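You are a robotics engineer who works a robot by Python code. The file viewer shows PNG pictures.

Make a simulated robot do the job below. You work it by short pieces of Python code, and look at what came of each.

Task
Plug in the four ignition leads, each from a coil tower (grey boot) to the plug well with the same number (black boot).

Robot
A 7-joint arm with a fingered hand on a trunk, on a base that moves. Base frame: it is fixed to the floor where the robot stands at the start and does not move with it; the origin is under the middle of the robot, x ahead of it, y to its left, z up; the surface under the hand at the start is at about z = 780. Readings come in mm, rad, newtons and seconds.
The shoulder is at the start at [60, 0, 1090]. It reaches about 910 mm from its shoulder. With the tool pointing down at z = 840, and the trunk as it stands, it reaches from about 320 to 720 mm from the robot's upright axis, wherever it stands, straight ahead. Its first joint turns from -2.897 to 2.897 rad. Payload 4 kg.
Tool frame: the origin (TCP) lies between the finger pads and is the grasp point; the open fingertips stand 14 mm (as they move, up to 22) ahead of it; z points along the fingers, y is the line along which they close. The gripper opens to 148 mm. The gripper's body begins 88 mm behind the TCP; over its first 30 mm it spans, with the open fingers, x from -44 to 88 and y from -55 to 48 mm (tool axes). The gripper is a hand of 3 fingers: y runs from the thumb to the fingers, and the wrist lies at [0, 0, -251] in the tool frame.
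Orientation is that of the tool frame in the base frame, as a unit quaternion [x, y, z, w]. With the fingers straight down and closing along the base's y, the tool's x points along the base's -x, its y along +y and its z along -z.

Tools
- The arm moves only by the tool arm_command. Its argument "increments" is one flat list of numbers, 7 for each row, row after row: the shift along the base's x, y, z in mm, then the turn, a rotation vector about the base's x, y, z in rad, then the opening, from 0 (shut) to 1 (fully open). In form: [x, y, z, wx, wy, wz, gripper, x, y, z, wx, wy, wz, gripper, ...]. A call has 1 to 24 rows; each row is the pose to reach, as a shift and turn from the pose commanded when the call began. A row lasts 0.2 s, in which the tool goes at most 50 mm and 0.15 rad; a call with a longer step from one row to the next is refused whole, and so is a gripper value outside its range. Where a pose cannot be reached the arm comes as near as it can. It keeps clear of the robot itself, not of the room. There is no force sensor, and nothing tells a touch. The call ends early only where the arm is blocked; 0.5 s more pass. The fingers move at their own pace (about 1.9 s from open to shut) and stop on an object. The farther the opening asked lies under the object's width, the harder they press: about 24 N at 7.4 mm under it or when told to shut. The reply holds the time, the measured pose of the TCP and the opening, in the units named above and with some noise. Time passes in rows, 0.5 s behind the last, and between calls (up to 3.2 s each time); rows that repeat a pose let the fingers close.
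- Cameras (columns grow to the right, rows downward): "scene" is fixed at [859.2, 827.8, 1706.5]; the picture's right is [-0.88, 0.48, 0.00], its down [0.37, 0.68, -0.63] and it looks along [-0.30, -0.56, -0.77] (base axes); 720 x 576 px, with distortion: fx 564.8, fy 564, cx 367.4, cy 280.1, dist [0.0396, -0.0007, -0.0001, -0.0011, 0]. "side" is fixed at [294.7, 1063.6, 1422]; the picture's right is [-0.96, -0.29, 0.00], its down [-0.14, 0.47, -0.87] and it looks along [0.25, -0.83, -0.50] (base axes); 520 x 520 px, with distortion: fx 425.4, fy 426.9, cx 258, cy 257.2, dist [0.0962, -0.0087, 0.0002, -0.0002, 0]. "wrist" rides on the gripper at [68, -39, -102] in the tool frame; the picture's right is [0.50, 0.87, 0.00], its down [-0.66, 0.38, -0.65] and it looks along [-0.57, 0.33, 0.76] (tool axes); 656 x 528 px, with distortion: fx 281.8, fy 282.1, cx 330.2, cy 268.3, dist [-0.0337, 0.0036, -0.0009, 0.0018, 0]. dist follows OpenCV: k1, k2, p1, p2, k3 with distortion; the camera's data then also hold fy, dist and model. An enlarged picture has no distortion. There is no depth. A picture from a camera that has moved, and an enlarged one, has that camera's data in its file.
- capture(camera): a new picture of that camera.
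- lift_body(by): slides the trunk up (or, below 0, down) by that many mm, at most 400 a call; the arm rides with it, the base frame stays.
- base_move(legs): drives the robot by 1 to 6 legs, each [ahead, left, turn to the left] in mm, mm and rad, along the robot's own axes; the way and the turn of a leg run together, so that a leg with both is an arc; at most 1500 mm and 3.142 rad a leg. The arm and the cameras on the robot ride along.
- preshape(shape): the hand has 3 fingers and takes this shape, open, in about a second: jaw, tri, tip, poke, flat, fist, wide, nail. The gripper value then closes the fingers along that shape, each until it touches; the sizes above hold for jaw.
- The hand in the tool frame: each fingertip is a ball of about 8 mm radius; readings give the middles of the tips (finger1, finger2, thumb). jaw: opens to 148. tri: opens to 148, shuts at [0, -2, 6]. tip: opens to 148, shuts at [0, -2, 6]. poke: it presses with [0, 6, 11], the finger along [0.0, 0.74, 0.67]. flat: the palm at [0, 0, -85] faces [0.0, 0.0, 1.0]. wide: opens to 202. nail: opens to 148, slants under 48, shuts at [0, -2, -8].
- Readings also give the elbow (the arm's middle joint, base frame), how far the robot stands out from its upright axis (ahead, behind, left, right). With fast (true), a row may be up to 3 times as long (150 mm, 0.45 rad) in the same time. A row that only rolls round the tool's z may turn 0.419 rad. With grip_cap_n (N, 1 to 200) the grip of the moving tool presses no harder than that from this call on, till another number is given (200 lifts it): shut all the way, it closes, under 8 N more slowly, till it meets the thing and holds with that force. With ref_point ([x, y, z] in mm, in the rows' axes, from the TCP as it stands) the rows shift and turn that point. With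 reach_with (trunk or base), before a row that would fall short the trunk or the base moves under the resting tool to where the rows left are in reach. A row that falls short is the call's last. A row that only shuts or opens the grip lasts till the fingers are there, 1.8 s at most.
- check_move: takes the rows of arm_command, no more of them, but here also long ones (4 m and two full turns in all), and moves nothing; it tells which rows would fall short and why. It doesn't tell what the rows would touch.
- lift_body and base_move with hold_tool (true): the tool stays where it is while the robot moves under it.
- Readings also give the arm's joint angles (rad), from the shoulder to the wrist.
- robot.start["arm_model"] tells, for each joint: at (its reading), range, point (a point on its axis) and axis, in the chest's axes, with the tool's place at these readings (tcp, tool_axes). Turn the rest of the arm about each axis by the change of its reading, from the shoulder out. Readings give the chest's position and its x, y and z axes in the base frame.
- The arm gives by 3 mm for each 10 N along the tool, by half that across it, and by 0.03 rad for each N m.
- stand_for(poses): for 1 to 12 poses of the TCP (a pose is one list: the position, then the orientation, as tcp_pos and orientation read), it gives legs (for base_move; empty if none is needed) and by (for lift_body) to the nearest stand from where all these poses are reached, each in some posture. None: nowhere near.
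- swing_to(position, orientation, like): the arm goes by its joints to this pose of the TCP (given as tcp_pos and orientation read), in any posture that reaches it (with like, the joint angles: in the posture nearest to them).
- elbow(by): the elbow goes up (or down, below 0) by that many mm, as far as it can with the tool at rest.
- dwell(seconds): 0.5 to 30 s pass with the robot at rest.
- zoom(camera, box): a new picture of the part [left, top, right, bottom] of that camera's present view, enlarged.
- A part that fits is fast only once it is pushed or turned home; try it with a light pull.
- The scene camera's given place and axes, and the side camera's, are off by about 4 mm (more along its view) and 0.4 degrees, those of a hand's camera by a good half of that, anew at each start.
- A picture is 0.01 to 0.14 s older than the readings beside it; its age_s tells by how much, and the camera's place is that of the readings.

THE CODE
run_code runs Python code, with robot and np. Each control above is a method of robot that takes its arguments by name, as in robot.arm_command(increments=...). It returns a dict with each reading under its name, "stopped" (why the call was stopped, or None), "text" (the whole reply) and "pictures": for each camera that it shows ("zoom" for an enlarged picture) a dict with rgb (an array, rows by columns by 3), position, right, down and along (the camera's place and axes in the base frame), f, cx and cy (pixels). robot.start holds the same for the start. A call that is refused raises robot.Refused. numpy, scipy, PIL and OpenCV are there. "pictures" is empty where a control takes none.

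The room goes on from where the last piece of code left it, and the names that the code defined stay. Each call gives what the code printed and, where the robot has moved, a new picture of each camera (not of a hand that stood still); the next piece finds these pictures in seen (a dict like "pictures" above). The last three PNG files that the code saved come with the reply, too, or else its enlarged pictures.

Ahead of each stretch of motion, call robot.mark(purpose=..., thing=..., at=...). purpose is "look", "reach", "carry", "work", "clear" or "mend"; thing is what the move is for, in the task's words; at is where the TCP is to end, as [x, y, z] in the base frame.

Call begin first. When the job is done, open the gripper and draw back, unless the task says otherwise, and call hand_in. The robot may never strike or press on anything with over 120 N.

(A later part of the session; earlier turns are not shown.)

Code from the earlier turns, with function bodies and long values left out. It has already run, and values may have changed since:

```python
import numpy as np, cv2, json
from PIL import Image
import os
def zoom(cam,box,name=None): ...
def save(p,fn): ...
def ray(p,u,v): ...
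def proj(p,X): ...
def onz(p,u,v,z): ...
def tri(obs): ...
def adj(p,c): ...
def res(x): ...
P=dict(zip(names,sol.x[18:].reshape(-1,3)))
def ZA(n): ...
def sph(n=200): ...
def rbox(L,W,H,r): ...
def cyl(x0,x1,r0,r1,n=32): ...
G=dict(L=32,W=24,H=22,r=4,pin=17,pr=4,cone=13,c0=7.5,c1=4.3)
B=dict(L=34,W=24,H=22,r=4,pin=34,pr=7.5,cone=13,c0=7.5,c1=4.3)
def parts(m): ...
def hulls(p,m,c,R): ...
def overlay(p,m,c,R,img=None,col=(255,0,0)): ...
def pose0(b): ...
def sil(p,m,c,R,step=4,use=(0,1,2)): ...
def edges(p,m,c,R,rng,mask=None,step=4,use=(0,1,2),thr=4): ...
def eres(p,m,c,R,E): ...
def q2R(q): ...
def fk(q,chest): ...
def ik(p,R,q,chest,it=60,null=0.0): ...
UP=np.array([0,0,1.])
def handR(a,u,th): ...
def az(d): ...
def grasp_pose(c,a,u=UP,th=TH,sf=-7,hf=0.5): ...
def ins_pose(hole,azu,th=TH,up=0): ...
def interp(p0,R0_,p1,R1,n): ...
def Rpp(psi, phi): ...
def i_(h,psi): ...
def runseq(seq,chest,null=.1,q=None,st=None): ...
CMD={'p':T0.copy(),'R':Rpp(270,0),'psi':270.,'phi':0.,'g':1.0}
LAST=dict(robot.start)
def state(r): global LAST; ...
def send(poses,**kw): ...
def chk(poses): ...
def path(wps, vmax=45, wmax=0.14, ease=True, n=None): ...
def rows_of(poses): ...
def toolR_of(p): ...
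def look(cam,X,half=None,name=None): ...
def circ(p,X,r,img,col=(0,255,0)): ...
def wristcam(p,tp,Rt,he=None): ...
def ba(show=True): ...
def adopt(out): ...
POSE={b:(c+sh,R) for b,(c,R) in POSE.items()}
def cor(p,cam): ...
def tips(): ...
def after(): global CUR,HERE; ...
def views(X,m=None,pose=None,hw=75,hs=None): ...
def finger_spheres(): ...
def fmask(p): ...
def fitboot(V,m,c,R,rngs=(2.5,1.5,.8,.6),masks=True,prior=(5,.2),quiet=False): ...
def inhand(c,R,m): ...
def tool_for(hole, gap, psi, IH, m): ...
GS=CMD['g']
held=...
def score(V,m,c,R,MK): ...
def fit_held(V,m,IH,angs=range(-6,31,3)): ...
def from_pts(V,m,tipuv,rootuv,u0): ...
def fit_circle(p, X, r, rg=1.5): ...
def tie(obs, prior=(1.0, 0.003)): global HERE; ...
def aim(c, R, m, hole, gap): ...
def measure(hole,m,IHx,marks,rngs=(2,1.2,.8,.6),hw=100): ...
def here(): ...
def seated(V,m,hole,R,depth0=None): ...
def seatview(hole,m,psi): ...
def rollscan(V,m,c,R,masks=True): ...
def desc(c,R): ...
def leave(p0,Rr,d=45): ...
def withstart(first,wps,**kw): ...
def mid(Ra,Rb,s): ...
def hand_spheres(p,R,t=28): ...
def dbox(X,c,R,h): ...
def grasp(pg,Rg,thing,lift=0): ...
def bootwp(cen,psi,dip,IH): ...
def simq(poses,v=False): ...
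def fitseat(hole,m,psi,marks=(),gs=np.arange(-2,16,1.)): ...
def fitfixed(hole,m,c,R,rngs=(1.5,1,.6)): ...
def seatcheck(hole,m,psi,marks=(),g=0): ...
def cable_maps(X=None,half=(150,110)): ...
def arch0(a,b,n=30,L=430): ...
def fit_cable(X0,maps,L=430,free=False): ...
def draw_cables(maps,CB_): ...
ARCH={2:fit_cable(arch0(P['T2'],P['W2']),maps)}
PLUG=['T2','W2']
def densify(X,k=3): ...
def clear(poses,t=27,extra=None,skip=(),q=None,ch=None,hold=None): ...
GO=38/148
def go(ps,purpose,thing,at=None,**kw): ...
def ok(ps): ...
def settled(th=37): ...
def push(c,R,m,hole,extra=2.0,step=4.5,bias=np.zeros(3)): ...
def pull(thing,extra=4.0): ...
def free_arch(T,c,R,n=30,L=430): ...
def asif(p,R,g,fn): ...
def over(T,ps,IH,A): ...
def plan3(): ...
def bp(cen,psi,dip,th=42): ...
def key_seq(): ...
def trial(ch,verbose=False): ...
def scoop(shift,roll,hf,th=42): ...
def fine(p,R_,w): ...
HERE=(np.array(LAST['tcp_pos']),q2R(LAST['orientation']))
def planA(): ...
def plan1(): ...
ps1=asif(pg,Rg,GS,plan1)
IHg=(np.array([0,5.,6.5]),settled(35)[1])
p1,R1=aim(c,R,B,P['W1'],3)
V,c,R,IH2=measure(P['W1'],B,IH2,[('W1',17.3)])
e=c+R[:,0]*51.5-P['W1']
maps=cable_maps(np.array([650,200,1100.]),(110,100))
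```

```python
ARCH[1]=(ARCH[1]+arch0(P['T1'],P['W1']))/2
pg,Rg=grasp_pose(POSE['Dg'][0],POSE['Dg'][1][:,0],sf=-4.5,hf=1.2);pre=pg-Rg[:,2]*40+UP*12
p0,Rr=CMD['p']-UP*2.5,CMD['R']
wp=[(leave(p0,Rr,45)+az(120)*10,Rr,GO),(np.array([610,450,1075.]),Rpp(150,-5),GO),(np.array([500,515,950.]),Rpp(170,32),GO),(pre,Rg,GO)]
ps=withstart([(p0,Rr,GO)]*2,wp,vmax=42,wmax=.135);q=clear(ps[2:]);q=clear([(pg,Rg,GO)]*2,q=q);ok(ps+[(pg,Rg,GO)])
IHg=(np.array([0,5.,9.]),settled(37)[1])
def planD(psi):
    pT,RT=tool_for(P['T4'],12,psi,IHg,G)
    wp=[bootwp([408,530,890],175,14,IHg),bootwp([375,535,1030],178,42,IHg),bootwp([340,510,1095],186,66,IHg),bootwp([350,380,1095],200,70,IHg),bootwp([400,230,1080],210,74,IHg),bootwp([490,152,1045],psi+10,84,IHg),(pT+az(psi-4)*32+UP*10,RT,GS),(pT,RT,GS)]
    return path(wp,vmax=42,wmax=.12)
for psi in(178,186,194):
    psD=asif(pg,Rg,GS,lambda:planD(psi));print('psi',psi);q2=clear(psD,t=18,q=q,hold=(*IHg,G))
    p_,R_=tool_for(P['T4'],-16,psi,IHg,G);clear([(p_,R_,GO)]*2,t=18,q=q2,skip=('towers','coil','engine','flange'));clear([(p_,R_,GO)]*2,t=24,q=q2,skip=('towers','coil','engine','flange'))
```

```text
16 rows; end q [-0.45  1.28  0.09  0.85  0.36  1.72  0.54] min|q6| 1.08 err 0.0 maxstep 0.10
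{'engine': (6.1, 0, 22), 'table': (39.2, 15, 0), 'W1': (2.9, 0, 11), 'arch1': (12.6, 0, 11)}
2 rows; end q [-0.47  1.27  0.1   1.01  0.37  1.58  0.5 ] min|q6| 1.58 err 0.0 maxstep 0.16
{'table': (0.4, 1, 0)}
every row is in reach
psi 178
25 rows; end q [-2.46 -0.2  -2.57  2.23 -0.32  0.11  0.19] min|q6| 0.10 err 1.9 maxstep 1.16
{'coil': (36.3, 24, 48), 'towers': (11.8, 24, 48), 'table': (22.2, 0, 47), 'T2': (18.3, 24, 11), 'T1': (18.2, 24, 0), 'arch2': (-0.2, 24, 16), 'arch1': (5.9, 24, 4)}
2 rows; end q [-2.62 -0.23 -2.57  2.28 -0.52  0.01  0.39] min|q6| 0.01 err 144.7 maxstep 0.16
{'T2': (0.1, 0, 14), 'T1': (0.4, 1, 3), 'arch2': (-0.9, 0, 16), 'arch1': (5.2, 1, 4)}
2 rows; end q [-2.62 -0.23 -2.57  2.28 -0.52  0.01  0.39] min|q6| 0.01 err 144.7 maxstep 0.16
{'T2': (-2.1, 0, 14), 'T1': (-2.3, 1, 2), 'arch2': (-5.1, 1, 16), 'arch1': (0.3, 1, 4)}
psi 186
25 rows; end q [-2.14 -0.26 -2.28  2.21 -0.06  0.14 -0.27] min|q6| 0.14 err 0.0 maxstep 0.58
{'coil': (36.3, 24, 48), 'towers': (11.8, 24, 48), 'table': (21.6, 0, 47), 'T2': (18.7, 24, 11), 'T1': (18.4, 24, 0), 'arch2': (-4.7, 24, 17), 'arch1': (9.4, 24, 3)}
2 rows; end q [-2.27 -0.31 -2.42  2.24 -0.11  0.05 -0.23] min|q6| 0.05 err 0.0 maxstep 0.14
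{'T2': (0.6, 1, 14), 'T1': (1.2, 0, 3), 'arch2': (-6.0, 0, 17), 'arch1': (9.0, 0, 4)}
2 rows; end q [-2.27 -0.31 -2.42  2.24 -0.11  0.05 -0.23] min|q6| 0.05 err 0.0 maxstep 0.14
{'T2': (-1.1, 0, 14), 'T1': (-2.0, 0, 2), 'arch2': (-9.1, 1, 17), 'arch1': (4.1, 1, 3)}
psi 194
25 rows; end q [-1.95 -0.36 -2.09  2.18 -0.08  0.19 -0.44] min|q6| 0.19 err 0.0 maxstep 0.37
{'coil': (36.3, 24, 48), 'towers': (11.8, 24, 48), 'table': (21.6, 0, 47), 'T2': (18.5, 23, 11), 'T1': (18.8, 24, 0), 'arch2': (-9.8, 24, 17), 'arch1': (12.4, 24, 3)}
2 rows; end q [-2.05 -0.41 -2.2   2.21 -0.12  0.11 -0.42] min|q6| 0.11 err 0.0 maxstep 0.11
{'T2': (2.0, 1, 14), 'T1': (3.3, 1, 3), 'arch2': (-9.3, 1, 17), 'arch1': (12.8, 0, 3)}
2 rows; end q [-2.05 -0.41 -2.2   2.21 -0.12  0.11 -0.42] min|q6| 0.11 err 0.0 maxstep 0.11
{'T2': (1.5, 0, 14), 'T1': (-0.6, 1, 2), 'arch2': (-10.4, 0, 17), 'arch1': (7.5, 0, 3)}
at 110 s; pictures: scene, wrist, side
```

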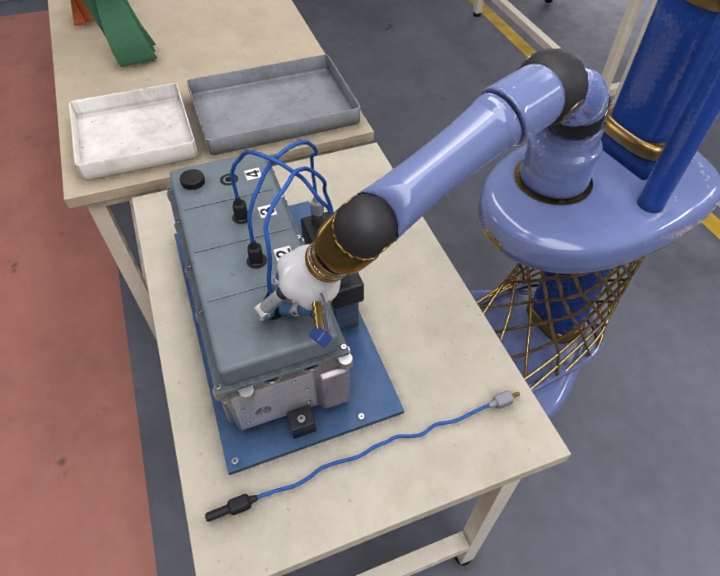

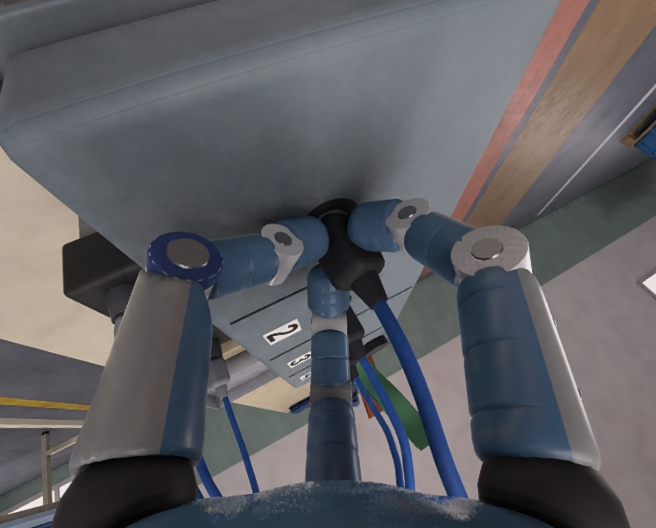

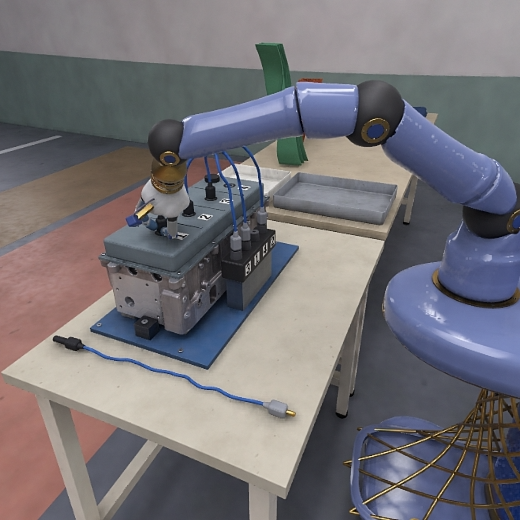

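```python
def planD1(): return path([bootwp([408,530,890],175,14,IHg),bootwp([378,536,1030],178,42,IHg),bootwp([352,525,1095],186,66,IHg)],vmax=38,wmax=.11)
def planD2(psi):
    pT,RT=tool_for(P['T4'],12,psi,IHg,G)
    return path([bootwp([405,225,1085],186,74,IHg),bootwp([490,163,1045],psi+4,85,IHg),(pT+az(171)*32+UP*9,RT,GS),(pT,RT,GS)],vmax=34,wmax=.11)
psD1=asif(pg,Rg,GS,planD1);q1=clear(psD1,t=18,q=q,hold=(*IHg,G));shift=np.array([-20,-200,0.]);ch2=np.array(LAST['chest position'])+shift
for psi in(160,166,172):
    psD2=asif(psD1[-1][0]+shift,psD1[-1][1],GS,lambda:planD2(psi));print('psi',psi);q2=clear(psD2,t=18,q=q1,ch=ch2,hold=(*IHg,G))
    p_,R_=tool_for(P['T4'],-16,psi,IHg,G)
    for t in(18,24): clear([(p_,R_,GO)]*2,t=t,q=q2,ch=ch2,skip=('towers','coil','engine','flange'))
```

```text
13 rows; end q [-0.93  0.06  0.05  1.87 -0.2   1.08  0.96] min|q6| 1.08 err 0.0 maxstep 0.13
{'table': (16.9, 0, 47)}
psi 160
12 rows; end q [-0.66  0.36 -0.19  1.96 -0.86  0.54  1.53] min|q6| 0.54 err 0.0 maxstep 0.20
{'coil': (36.3, 11, 48), 'towers': (11.8, 11, 48), 'T2': (18.3, 11, 11), 'T1': (18.7, 11, 0), 'arch2': (8.6, 11, 14), 'arch3': (38.8, 11, 6), 'arch1': (-2.2, 11, 6)}
2 rows; end q [-0.69  0.41 -0.23  1.98 -0.93  0.48  1.63] min|q6| 0.48 err 0.0 maxstep 0.10
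{'T2': (1.0, 1, 14), 'T1': (0.6, 1, 3), 'arch2': (8.3, 0, 15), 'arch1': (-4.9, 0, 6)}
2 rows; end q [-0.69  0.41 -0.23  1.98 -0.93  0.48  1.63] min|q6| 0.48 err 0.0 maxstep 0.10
{'T2': (-2.1, 1, 13), 'T1': (-1.3, 0, 3), 'arch2': (3.7, 1, 14), 'arch3': (38.0, 1, 6), 'arch1': (-8.0, 0, 6)}
psi 166
11 rows; end q [-0.64  0.33 -0.2   2.   -0.86  0.45  1.43] min|q6| 0.45 err 0.0 maxstep 0.22
{'coil': (36.3, 10, 48), 'towers': (11.8, 10, 48), 'T2': (18.1, 10, 11), 'T1': (18.4, 10, 0), 'arch2': (5.8, 10, 15), 'arch1': (0.5, 10, 5)}
2 rows; end q [-0.68  0.39 -0.25  2.03 -0.95  0.38  1.55] min|q6| 0.38 err 0.0 maxstep 0.12
{'T2': (0.4, 1, 14), 'T1': (0.2, 0, 3), 'arch2': (5.4, 0, 15), 'arch1': (-1.0, 0, 5)}
2 rows; end q [-0.68  0.39 -0.25  2.03 -0.95  0.38  1.55] min|q6| 0.38 err 0.0 maxstep 0.12
{'T2': (-2.4, 0, 13), 'T1': (-2.0, 0, 3), 'arch2': (0.5, 0, 15), 'arch3': (39.5, 1, 6), 'arch1': (-5.2, 0, 5)}
psi 172
11 rows; end q [-0.62  0.31 -0.22  2.04 -0.84  0.36  1.3 ] min|q6| 0.36 err 0.0 maxstep 0.21
{'coil': (36.3, 10, 48), 'towers': (11.8, 10, 48), 'T2': (18.2, 10, 11), 'T1': (18.2, 10, 0), 'arch2': (3.3, 10, 15), 'arch1': (3.6, 10, 4)}
2 rows; end q [-0.69  0.37 -0.29  2.06 -0.95  0.29  1.44] min|q6| 0.29 err 0.0 maxstep 0.14
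{'T2': (0.1, 0, 14), 'T1': (0.2, 1, 3), 'arch2': (2.4, 1, 16), 'arch1': (2.2, 1, 5)}
2 rows; end q [-0.69  0.37 -0.29  2.06 -0.95  0.29  1.44] min|q6| 0.29 err 0.0 maxstep 0.14
{'T2': (-2.4, 0, 13), 'T1': (-2.3, 0, 2), 'arch2': (-1.9, 1, 15), 'arch1': (-2.0, 1, 4)}
at 110 s; pictures: none, as the robot has not moved
```

```python
go(ps,'reach','grey boot of the fourth ignition lead',at=pg);after()
V=views(POSE['Dg'][0],hw=75);c,R=fitboot(V,G,*POSE['Dg'],rngs=(3,1.5,1,.6),prior=(3,.05));desc(c,R);print(c-POSE['Dg'][0],HERE[0]-CMD['p'])
cw,Rw=fitboot(V[:1],G,*POSE['Dg'],rngs=(3,1.5,1,.6),prior=(2,.01));print('wrist only',cw-POSE['Dg'][0])
```

```text
{'stopped': None, 'clock': 113.7, 'tcp_pos': [448.3, 525.4, 842.5], 'orientation': [0.678, 0.611, -0.273, -0.303], 'width': 38.7, 'fingertips': [[23.1, 14.2, 6.6], [-24.0, 14.0, 5.5], [-0.6, -27.2, 5.8]], 'joint angles': [-0.449, 1.292, 0.106, 0.831, 0.351, 1.733, 0.548]}
meas-cmd [-0.17  0.01 -1.08] [0.02 0.15 0.  ]
fit n [107, 112, 156] med [0.15, 0.15, 0.15]
centre [417.62 528.28 790.83] azimuth 173.6 dip -0.5 roll 2.9 up face [0.01 0.05 1.  ]
[ 0.3  -0.36 -0.6 ] [-0.09  0.01 -0.54]
fit n [109] med [0.05]
wrist only [ 0.35 -0.48 -0.35]
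at 114 s; pictures: scene, wrist, side, b.png, c.png, a.png
```

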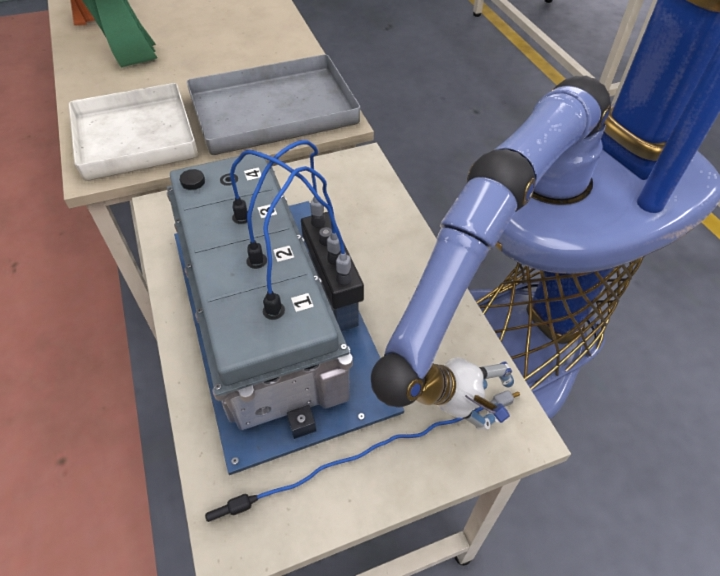

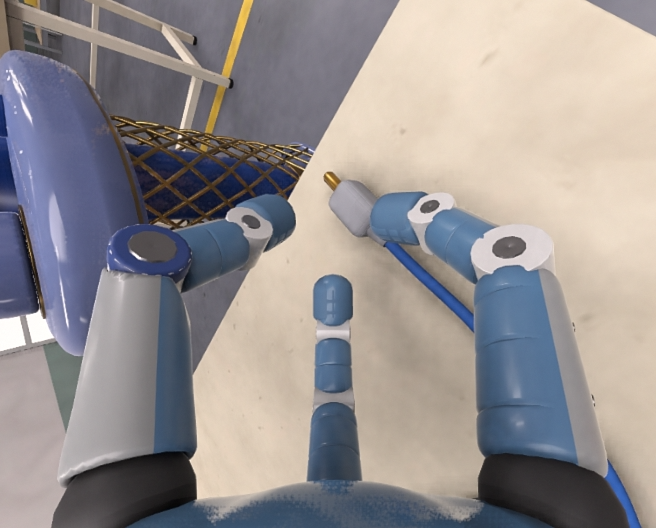

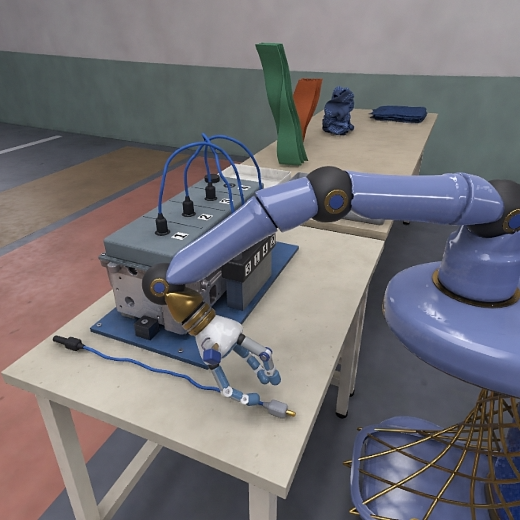

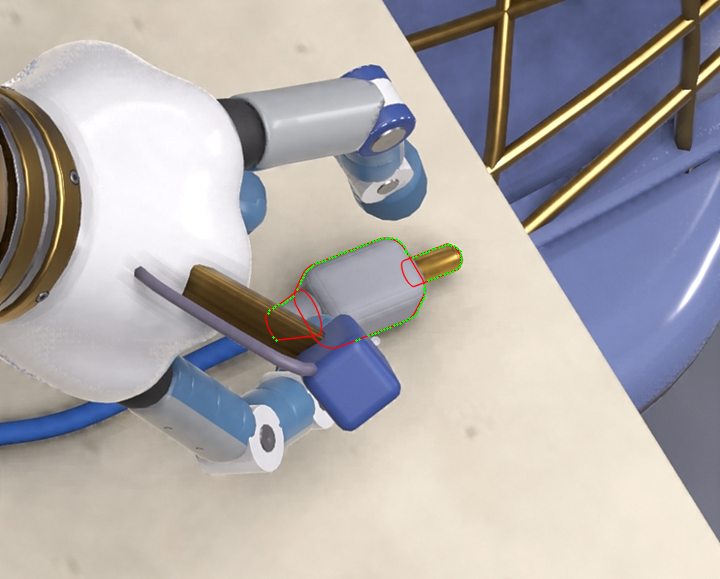

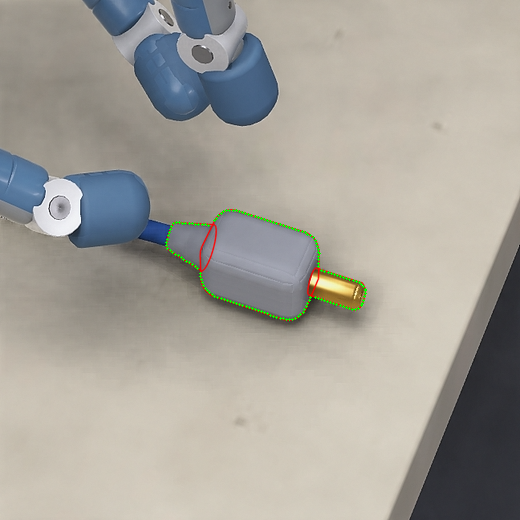

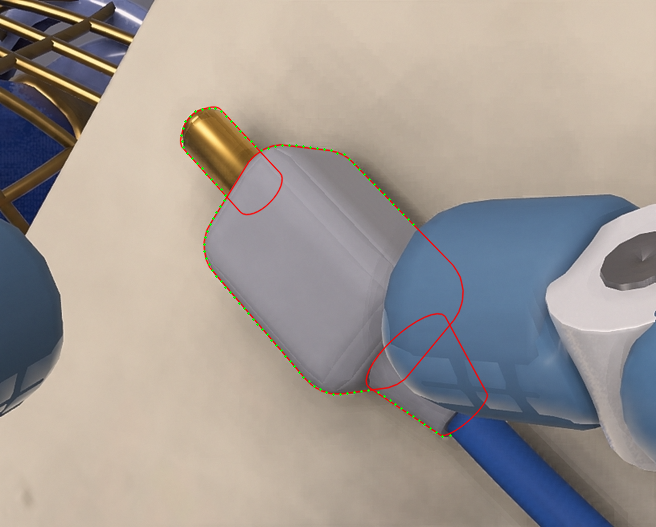

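```python
maps=cable_maps(np.array([650,200,1100.]),(110,100))
ARCH[1]=fit_cable(arch0(P['T1'],P['W1']),maps);ARCH[2]=fit_cable(arch0(P['T2'],P['W2']),maps);ARCH[3]=fit_cable(arch0(P['T3'],P['W3']),maps)
draw_cables(maps,ARCH.values());print({k:v[::3].round().tolist() for k,v in ARCH.items()})
for psi in(162,168,174):
    p_,R_=tool_for(P['T4'],-16,psi,(np.array([0,5.,10.5]),IHg[1]),G);clear([(p_,R_,GO)]*2,t=18,q=q2,ch=ch2,skip=('towers','coil','engine','flange'))
```

```text
{2: [[570.0, 103.0, 999.0], [573.0, 103.0, 1046.0], [576.0, 112.0, 1090.0], [579.0, 136.0, 1126.0], [593.0, 160.0, 1159.0], [622.0, 178.0, 1185.0], [661.0, 192.0, 1185.0], [693.0, 202.0, 1158.0], [716.0, 207.0, 1121.0], [724.0, 206.0, 1080.0]], 3: [[590.0, 252.0, 999.0], [595.0, 249.0, 1044.0], [604.0, 242.0, 1089.0], [606.0, 231.0, 1135.0], [625.0, 220.0, 1167.0], [660.0, 200.0, 1178.0], [681.0, 164.0, 1176.0], [696.0, 130.0, 1155.0], [711.0, 112.0, 1120.0], [711.0, 100.0, 1080.0]], 1: [[583.0, 202.0, 999.0], [587.0, 202.0, 1044.0], [592.0, 204.0, 1088.0], [602.0, 210.0, 1131.0], [623.0, 221.0, 1168.0], [653.0, 242.0, 1187.0], [689.0, 266.0, 1183.0], [717.0, 287.0, 1160.0], [728.0, 302.0, 1121.0], [736.0, 311.0, 1080.0]]}
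2 rows; end q [-0.74  0.4  -0.3   2.   -0.89  0.43  1.57] min|q6| 0.43 err 0.0 maxstep 0.26
{'T2': (1.6, 1, 14), 'T1': (1.0, 0, 3), 'arch2': (7.9, 1, 15), 'arch1': (-2.5, 0, 6)}
2 rows; end q [-0.71  0.38 -0.3   2.04 -0.93  0.35  1.5 ] min|q6| 0.35 err 0.0 maxstep 0.19
{'T2': (1.0, 0, 14), 'T1': (0.9, 1, 3), 'arch2': (5.0, 1, 15), 'arch1': (0.5, 1, 5)}
2 rows; end q [-0.67  0.36 -0.29  2.08 -0.95  0.26  1.41] min|q6| 0.26 err 0.0 maxstep 0.11
{'T2': (0.8, 0, 14), 'T1': (1.0, 1, 3), 'arch2': (1.8, 1, 16), 'arch1': (4.0, 1, 4)}
at 114 s; pictures: a.png, b.png
```

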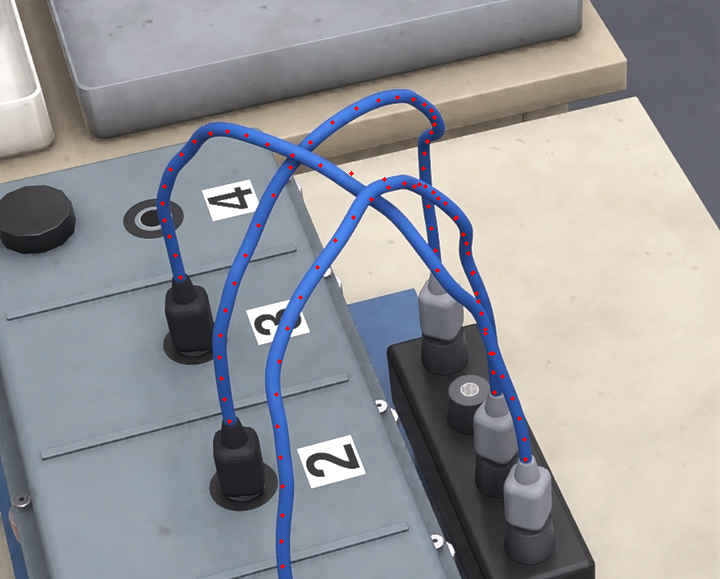

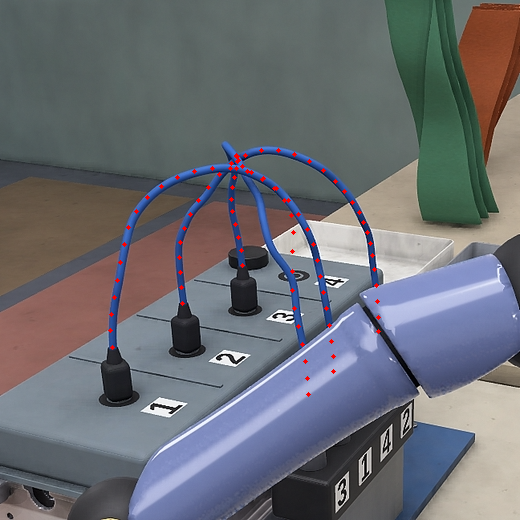

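```python
pg,Rg=grasp_pose(cw,POSE['Dg'][1][:,0],sf=-5.5,hf=1.0);pg=pg-(HERE[0]-CMD['p'])
IHg=(np.array([0,5.,10.]),settled(37)[1])
psD1=asif(pg,Rg,GS,planD1)
if ok([(pg,Rg,GO)]+psD1):
    grasp(pg,Rg,'grey boot of the fourth ignition lead',lift=2)
    V=[look('wrist',cw,half=100),look('side',cw)];c,R=fitboot(V,G,cw+UP*3,POSE['Dg'][1],rngs=(3,1.5,1,.6),prior=(3,.08));desc(c,R);IH=inhand(c,R,G);os.remove('c.png')
```

```text
every row is in reach
{'stopped': None, 'clock': 115.9, 'tcp_pos': [420.1, 529.5, 802.5], 'orientation': [0.679, 0.612, -0.272, -0.302], 'width': 29.0, 'fingertips': [[15.5, 4.8, 1.6], [-14.9, 3.9, 1.4], [-0.5, -9.6, -0.4]], 'joint angles': [-0.464, 1.286, 0.112, 0.983, 0.353, 1.585, 0.513]}
meas-cmd [-0.24  1.61 -2.31] [ 0.01 -0.06  0.  ]
fit n [70, 100] med [0.12, 0.08]
centre [416.3  528.43 794.27] azimuth 172.7 dip 2.5 roll 2.0 up face [-0.04  0.04  1.  ]
in hand: centre [-0.67  4.38  9.16] axis [ 0.02 -0.64  0.77] theta 39.5 tips in boot frame [[-5.7, -16.1, 5.1], [-6.0, 14.3, 4.8], [1.5, 0.5, 16.9]]
at 116 s; pictures: scene, wrist, side, a.png, b.png
```

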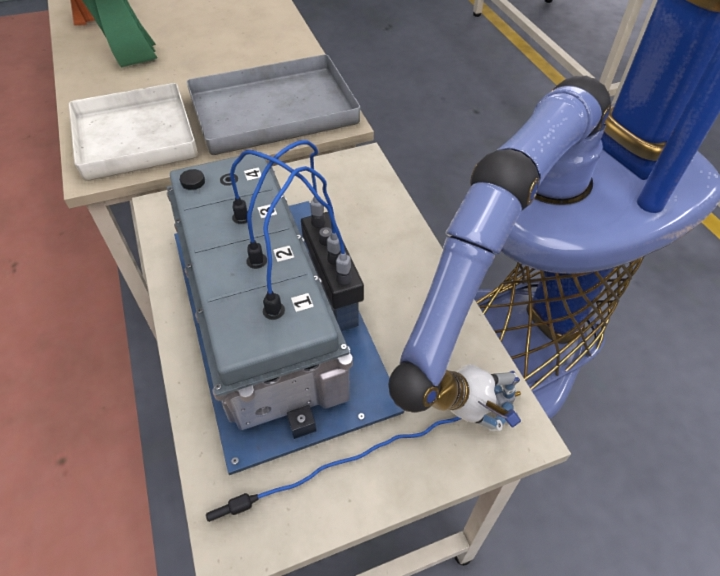

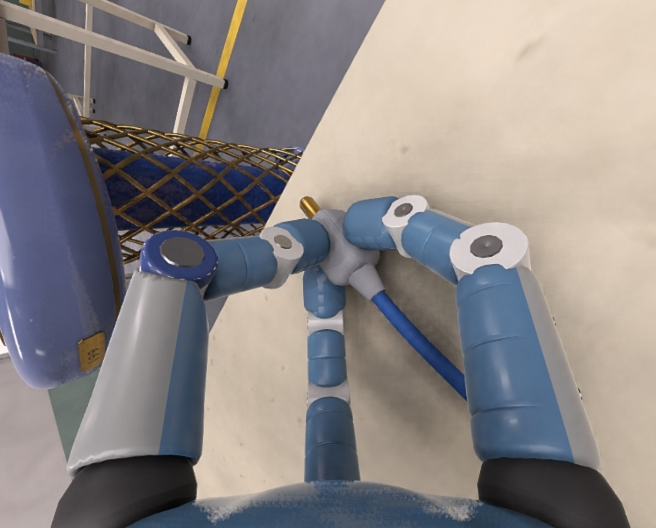

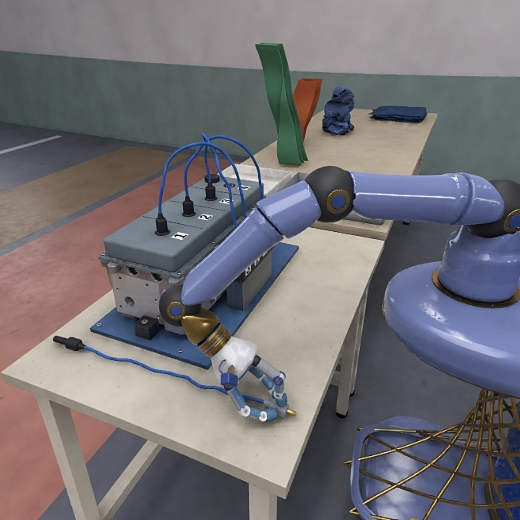

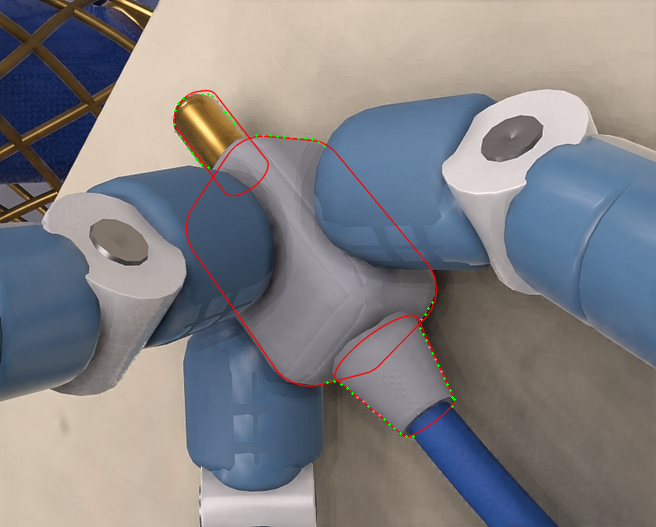

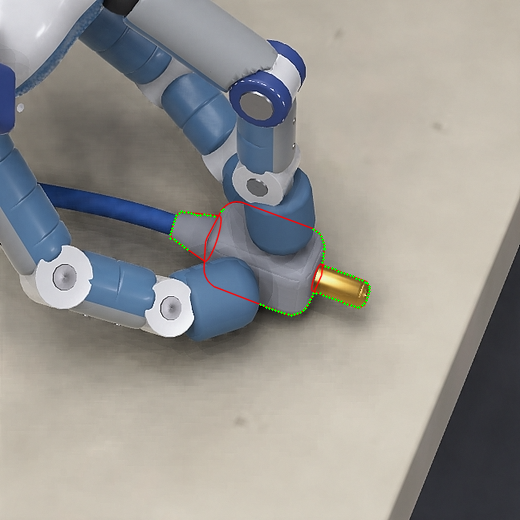

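```python
go(psD1,'carry','grey boot to coil tower 4',at=P['T4']+UP*50);HERE=here()
```

```text
{'stopped': None, 'clock': 119.1, 'tcp_pos': [344.0, 525.1, 1101.6], 'orientation': [0.663, 0.74, 0.083, 0.077], 'width': 28.0, 'fingertips': [[15.5, 4.8, 1.6], [-14.5, 4.8, 2.7], [-0.2, -8.6, 0.3]], 'joint angles': [-0.927, 0.063, 0.058, 1.859, -0.206, 1.084, 0.96]}
meas-cmd [-0.92  0.84 -2.02] [-0.22 -0.02  0.26]
at 119 s; pictures: scene, wrist, side
```

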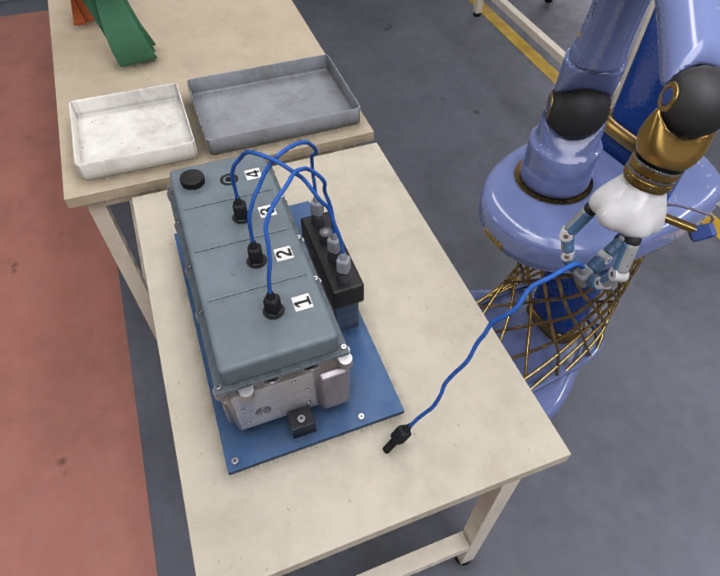

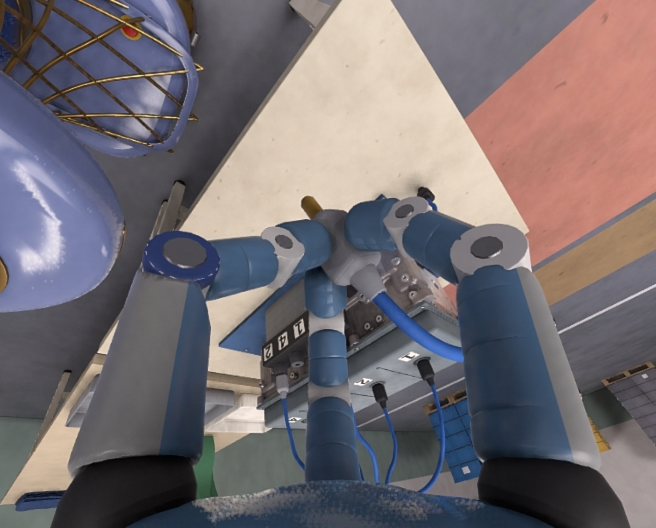

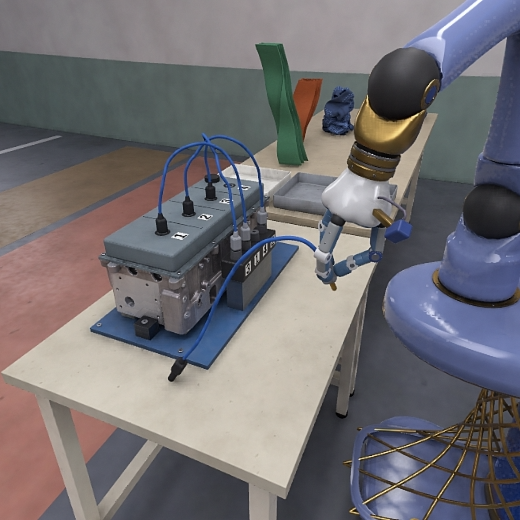

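```python
robot.mark(purpose='carry',thing='grey boot to coil tower 4',at=(P['T4']+UP*50).tolist())
old=np.array(LAST['tcp_pos']);oc=np.array(LAST['chest position'])
r=robot.base_move(legs=[[-20,-200,0]]);state(r);print(r['robot x, y, heading'],r['chest position'],r['chest axes'])
sh=np.array(r['chest position'])-oc;sh[2]=0
CMD['p']=(CMD['p']+sh+np.array(r['tcp_pos']))/2;CMD['R']=mid(CMD['R'],q2R(r['orientation']),.6)
def planD2(psi):
    pT,RT=tool_for(P['T4'],12,psi,IHg,G)
    return path([bootwp([390,215,1085],186,74,IHg),bootwp([490,160,1045],psi+4,85,IHg),(pT+az(171)*32+UP*9,RT,GS),(pT+az(171)*10+UP*2,RT,GS),(pT,RT,GS)],vmax=30,wmax=.11)
psD2=planD2(170);psD2=psD2[:-1]+[((psD2[-2][0]+2*psD2[-1][0])/3,psD2[-1][1],GS),psD2[-1]]
if not r.get('stopped') and abs(r['width']-28)<8 and ok(psD2):
    go(psD2,'carry','grey boot to coil tower 4');after()
    c,R=held(IHg);V=[look('wrist',c+R[:,0]*15,half=100),look('scene',c+R[:,0]*15),look('side',c+R[:,0]*15)]
    w=look('wrist',P['T4'],half=55);tie([(w,P['T4'],fit_circle(w,P['T4'],4.8,2.5))]);V[0]=cor(V[0],'wrist')
    c,R=fitboot(V,G,*held(IHg),rngs=(3,2,1.2,.6));IH2=inhand(c,R,G);print('tip-hole',c+R[:,0]*33-P['T4'],R[:,0].round(3).tolist(),HERE[0]-CMD['p'])
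```

```text
{'stopped': None, 'clock': 121.3, 'tcp_pos': [322.8, 322.7, 1103.0], 'orientation': [0.663, 0.74, 0.083, 0.077], 'width': 27.4, 'fingertips': [[15.5, 4.8, 1.6], [-15.2, 4.7, 1.3], [0.0, -10.3, 1.4]], 'joint angles': [-0.925, 0.065, 0.058, 1.859, -0.206, 1.086, 0.962]}
meas-cmd [ -22.12 -201.56   -0.62] [-0.22 -0.02  0.26]
[-5.4, 3.8, 0.004] [-0.5, 5.8, 1090.4] [[1.0, 0.003, 0.0001], [-0.003, 1.0, 0.0002], [-0.0001, -0.0002, 1.0]]
every row is in reach
{'stopped': None, 'clock': 124.7, 'tcp_pos': [568.6, 156.5, 1001.2], 'orientation': [0.726, 0.609, 0.202, 0.247], 'width': 27.4, 'fingertips': [[15.7, 5.8, 2.6], [-15.2, 4.7, 1.3], [-0.7, -12.2, 1.3]], 'joint angles': [-0.623, 0.326, -0.194, 2.012, -0.878, 0.408, 1.384]}
meas-cmd [ 1.66  2.61 -1.61] [-0.46 -0.14 -0.16]
tie [-0.16 -0.62  0.37] [-0.02  0.   -0.  ] res [-0.    0.02]
fit n [68, 56, 40] med [0.07, 0.05, 0.11]
in hand: centre [0.18 4.5  8.63] axis [-0.01 -0.61  0.79] theta 37.9 tips in boot frame [[-5.6, -15.5, 2.8], [-5.8, 15.4, 4.3], [4.5, 1.0, 17.7]]
tip-hole [-0.17  1.97 11.59] [-0.015, -0.01, -1.0] [ 1.49  1.99 -1.24]
at 125 s; pictures: scene, wrist, side, a.png, b.png, c.png
```

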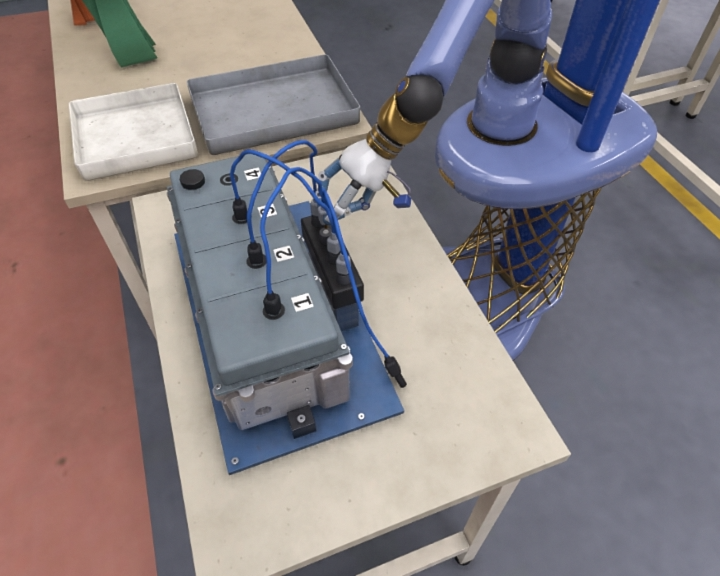

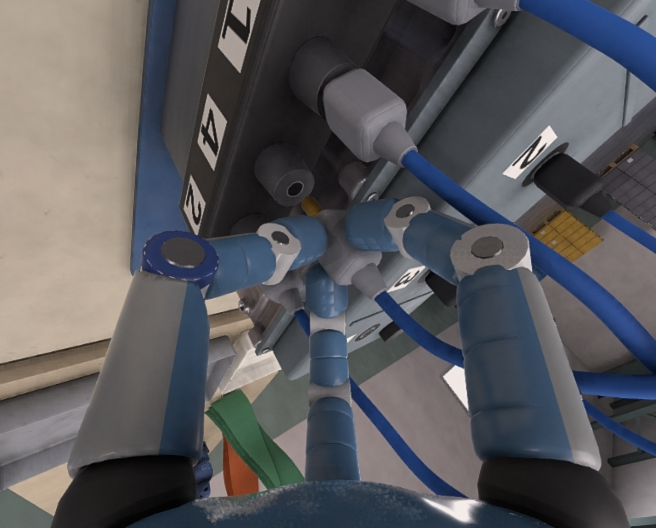

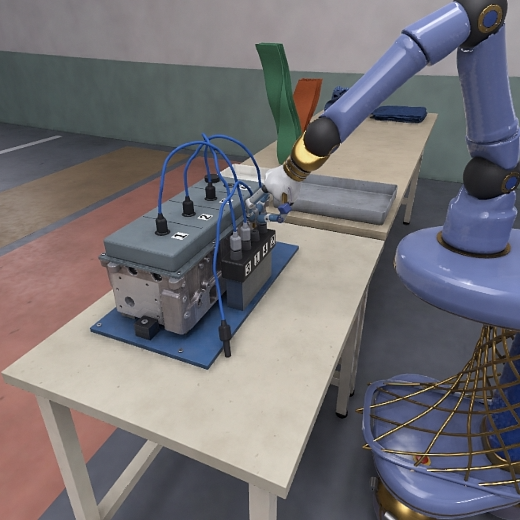

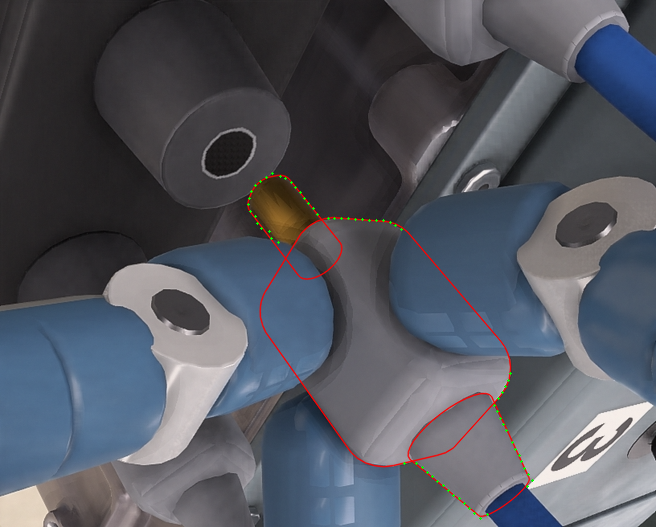

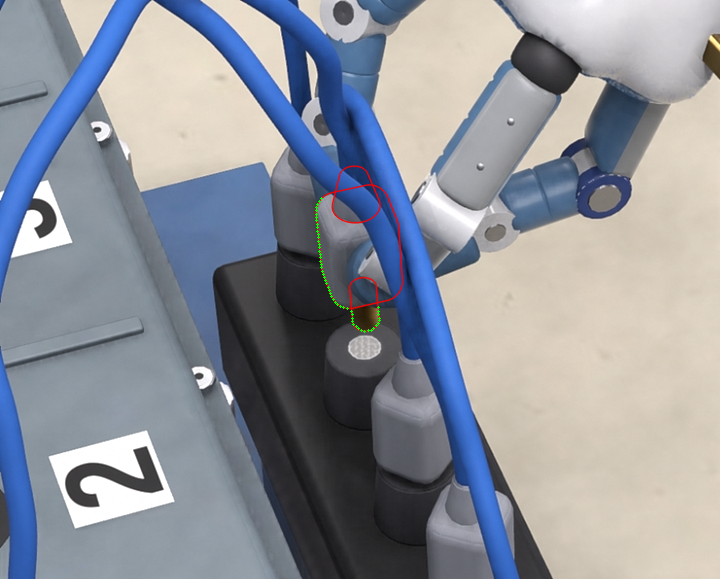

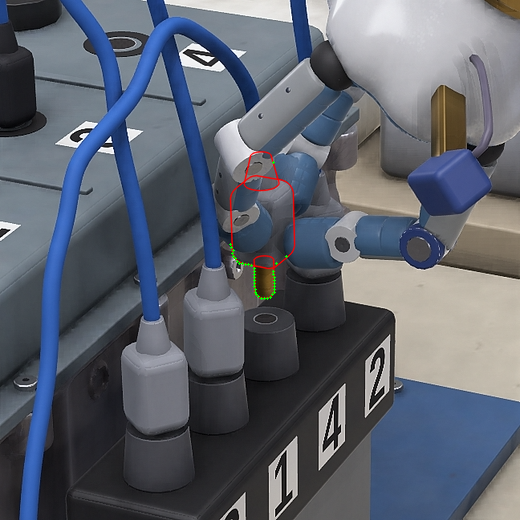

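```python
p1,R1=aim(c,R,G,P['T4'],3)
go(path([(p1,R1,GS)],n=3),'carry','grey boot to coil tower 4');after()
c,R=held(IH2);V=[look('wrist',c+R[:,0]*15,half=100),look('scene',c+R[:,0]*15),look('side',c+R[:,0]*15)]
w=look('wrist',P['T4'],half=55);tie([(w,P['T4'],fit_circle(w,P['T4'],12.0,2.2))]);V[0]=cor(V[0],'wrist')
c,R=fitboot(V,G,*held(IH2),rngs=(2,1.2,.6));IH2=inhand(c,R,G);e=c+R[:,0]*33-P['T4'];print('tip-hole',e,R[:,0].round(3).tolist(),HERE[0]-CMD['p'])
if np.hypot(e[0],e[1])<2 and 0.5<e[2]<6:
    ps=push(c,R,G,P['T4'],extra=7.5,step=4.2)
    go(ps,'work','press grey boot into coil tower 4');after()
    V=seatcheck(P['T4'],G,170)
```

```text
{'stopped': None, 'clock': 126.3, 'tcp_pos': [565.9, 154.8, 993.4], 'orientation': [0.726, 0.607, 0.208, 0.245], 'width': 27.4, 'fingertips': [[15.7, 5.8, 2.6], [-15.2, 4.7, 1.3], [-0.7, -12.2, 1.3]], 'joint angles': [-0.642, 0.337, -0.223, 2.035, -0.925, 0.367, 1.442]}
meas-cmd [-0.67  3.26 -0.72] [-0.43  0.29 -0.12]
tie [ 1.1  -0.25  1.22] [-0.01 -0.03  0.  ] res [0.03 0.02]
fit n [69, 58, 40] med [0.17, 0.11, 0.06]
in hand: centre [-0.61  4.54 10.3 ] axis [-0.   -0.61  0.79] theta 37.9 tips in boot frame [[-6.9, -16.2, 4.1], [-7.1, 14.7, 5.1], [3.2, 0.5, 18.7]]
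tip-hole [-0.36  0.12  3.39] [-0.005, 0.001, -1.0] [0.44 3.01 0.51]
{'stopped': None, 'clock': 128.2, 'tcp_pos': [565.6, 153.5, 977.0], 'orientation': [0.724, 0.604, 0.218, 0.251], 'width': 28.5, 'fingertips': [[16.7, 6.1, 1.7], [-14.9, 6.1, 2.2], [-0.4, -8.2, -1.3]], 'joint angles': [-0.73, 0.379, -0.323, 2.068, -1.065, 0.295, 1.616]}
meas-cmd [-1.12  2.04  9.82] [-0.16 -0.78 -0.09]
at 128 s; pictures: scene, wrist, side, a.png
```

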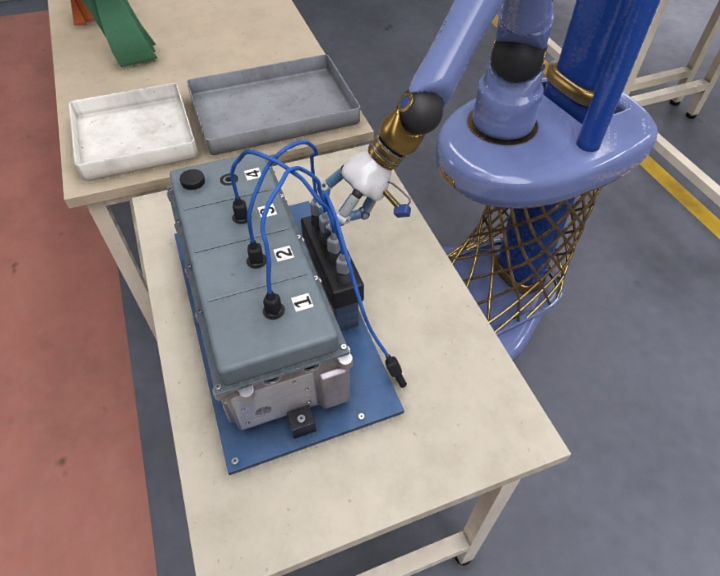

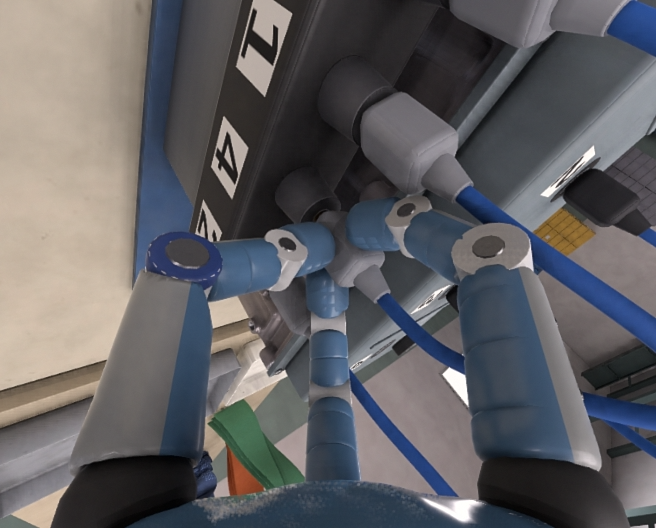

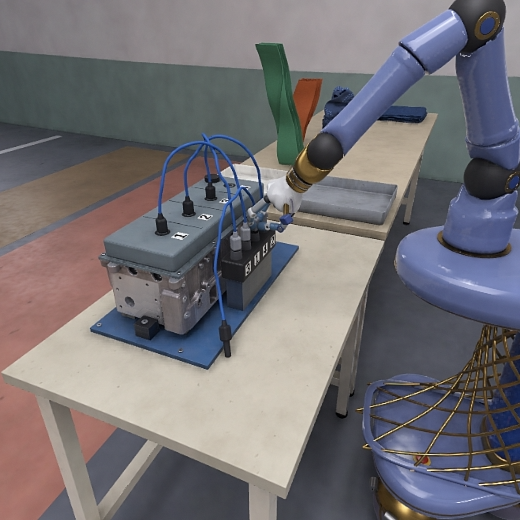

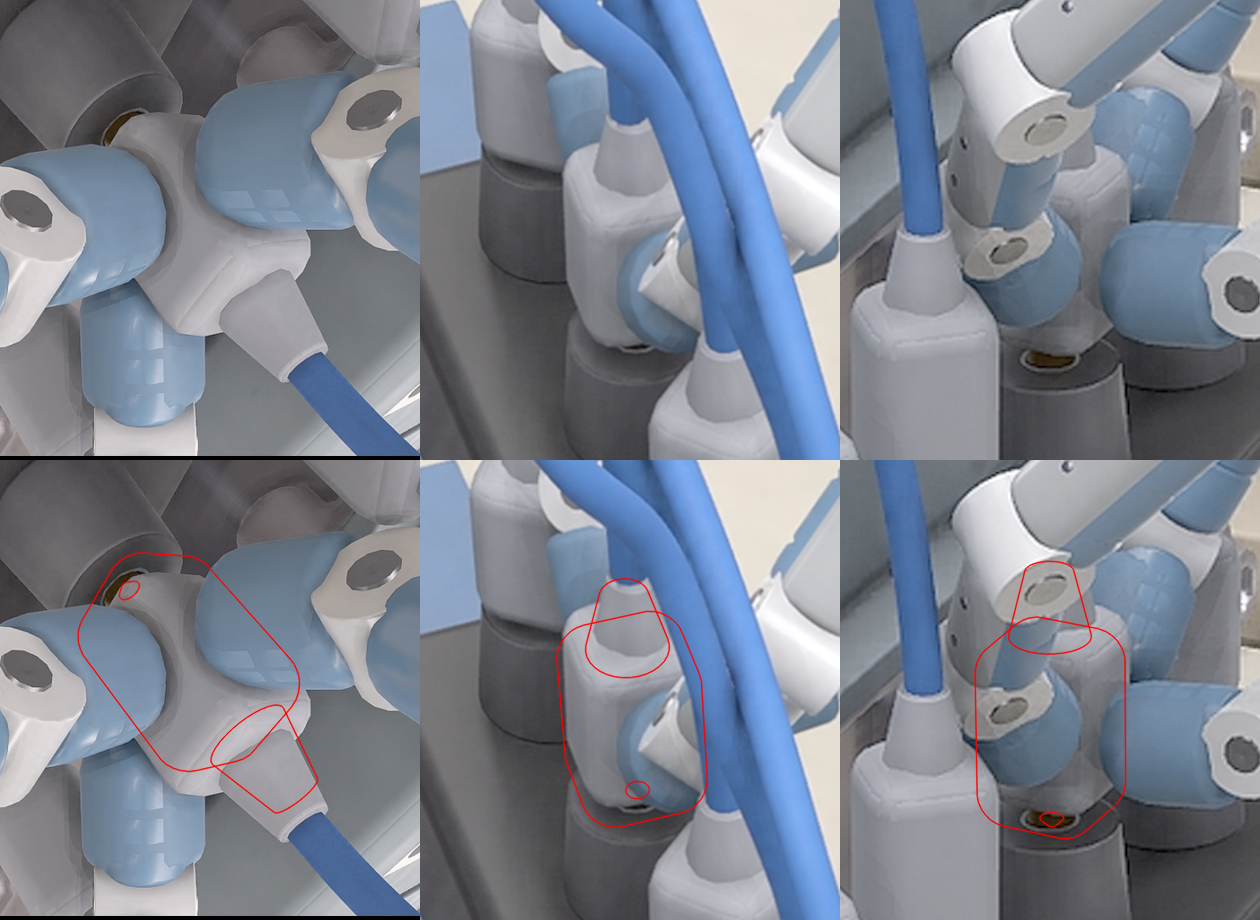

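```python
w=cor(zoom('wrist',[330,130,480,250]),'wrist');save(w,'a.png');w2=cor(zoom('wrist',[245,255,365,351]),'wrist');save(w2,'b.png')
print('root',tri([(V[0],*(proj(V[0],P['T4']+UP*24)+(np.array([307,366])-[210,230])/(420/(72*V[0]['f']/((P['T4']-V[0]['position'])@V[0]['along']))))),(V[1],*(proj(V[1],P['T4']+UP*24)+(np.array([207,121])-[210,230])/(420/(72*V[1]['f']/((P['T4']-V[1]['position'])@V[1]['along'])))))])[0]-P['T4'])
X=finger_spheres()
for k,psi in(('T1',212),('T2',135)):
    Rk=np.c_[az(psi),az(psi+90),UP]
    print(k,'sharp',np.sort(dbox(X,P[k]+UP*17,Rk,np.array([11,11,17.])))[:3],'rounded',np.sort(dbox(X,P[k]+UP*17,Rk,np.array([5,5,11.]))-6)[:3],'cone',np.sort(dbox(X,P[k]+UP*40,Rk,np.array([0,0,4.]))-5.5)[:3])
s_=look('side',P['T4']+UP*35,half=44);save(s_,'c.png')
```

```text
root [-0.99 -0.27 50.15]
T1 sharp [ 9.82 11.03 11.24] rounded [13.82 14.26 14.75] cone [13.95 13.96 16.09]
T2 sharp [10.51 11.33 12.13] rounded [14.29 14.42 15.49] cone [15.24 15.43 17.16]
at 128 s; pictures: a.png, b.png, c.png
```

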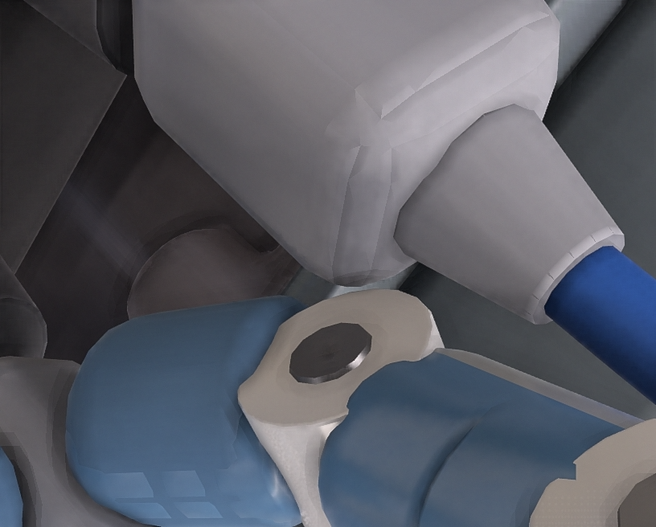

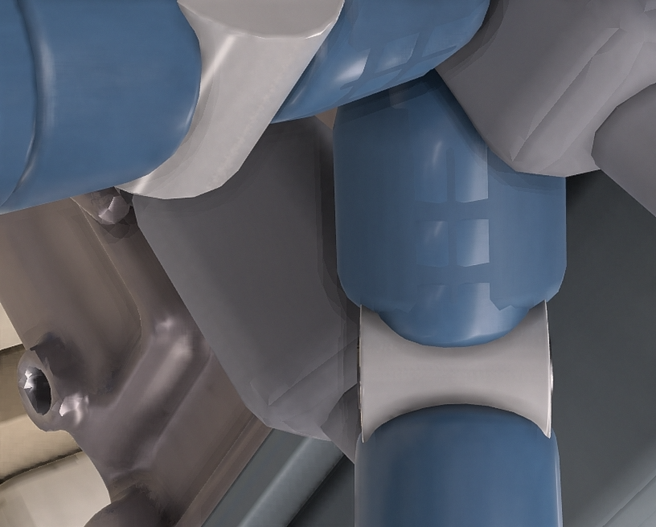

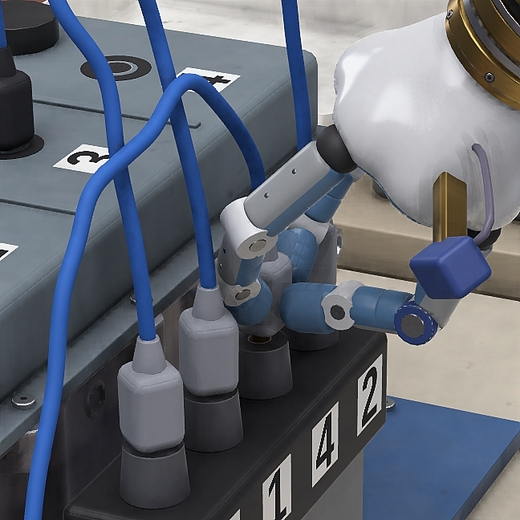

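```python
p1=CMD['p']+np.array([.8,.2,0]);R1=CMD['R']
go([(p1-UP*1.7,R1,GS),(p1-UP*3.5,R1,GS)],'work','press grey boot into coil tower 4');after()
V=seatcheck(P['T4'],G,170)
```

```text
{'stopped': None, 'clock': 128.9, 'tcp_pos': [564.0, 154.8, 976.2], 'orientation': [0.725, 0.602, 0.22, 0.251], 'width': 29.0, 'fingertips': [[16.7, 6.1, 1.7], [-14.9, 6.1, 2.2], [0.5, -5.9, -2.5]], 'joint angles': [-0.744, 0.382, -0.339, 2.072, -1.082, 0.288, 1.641]}
meas-cmd [-3.52  3.14 12.52] [ 0.06 -0.98 -0.27]
at 129 s; pictures: scene, wrist, side, a.png
```

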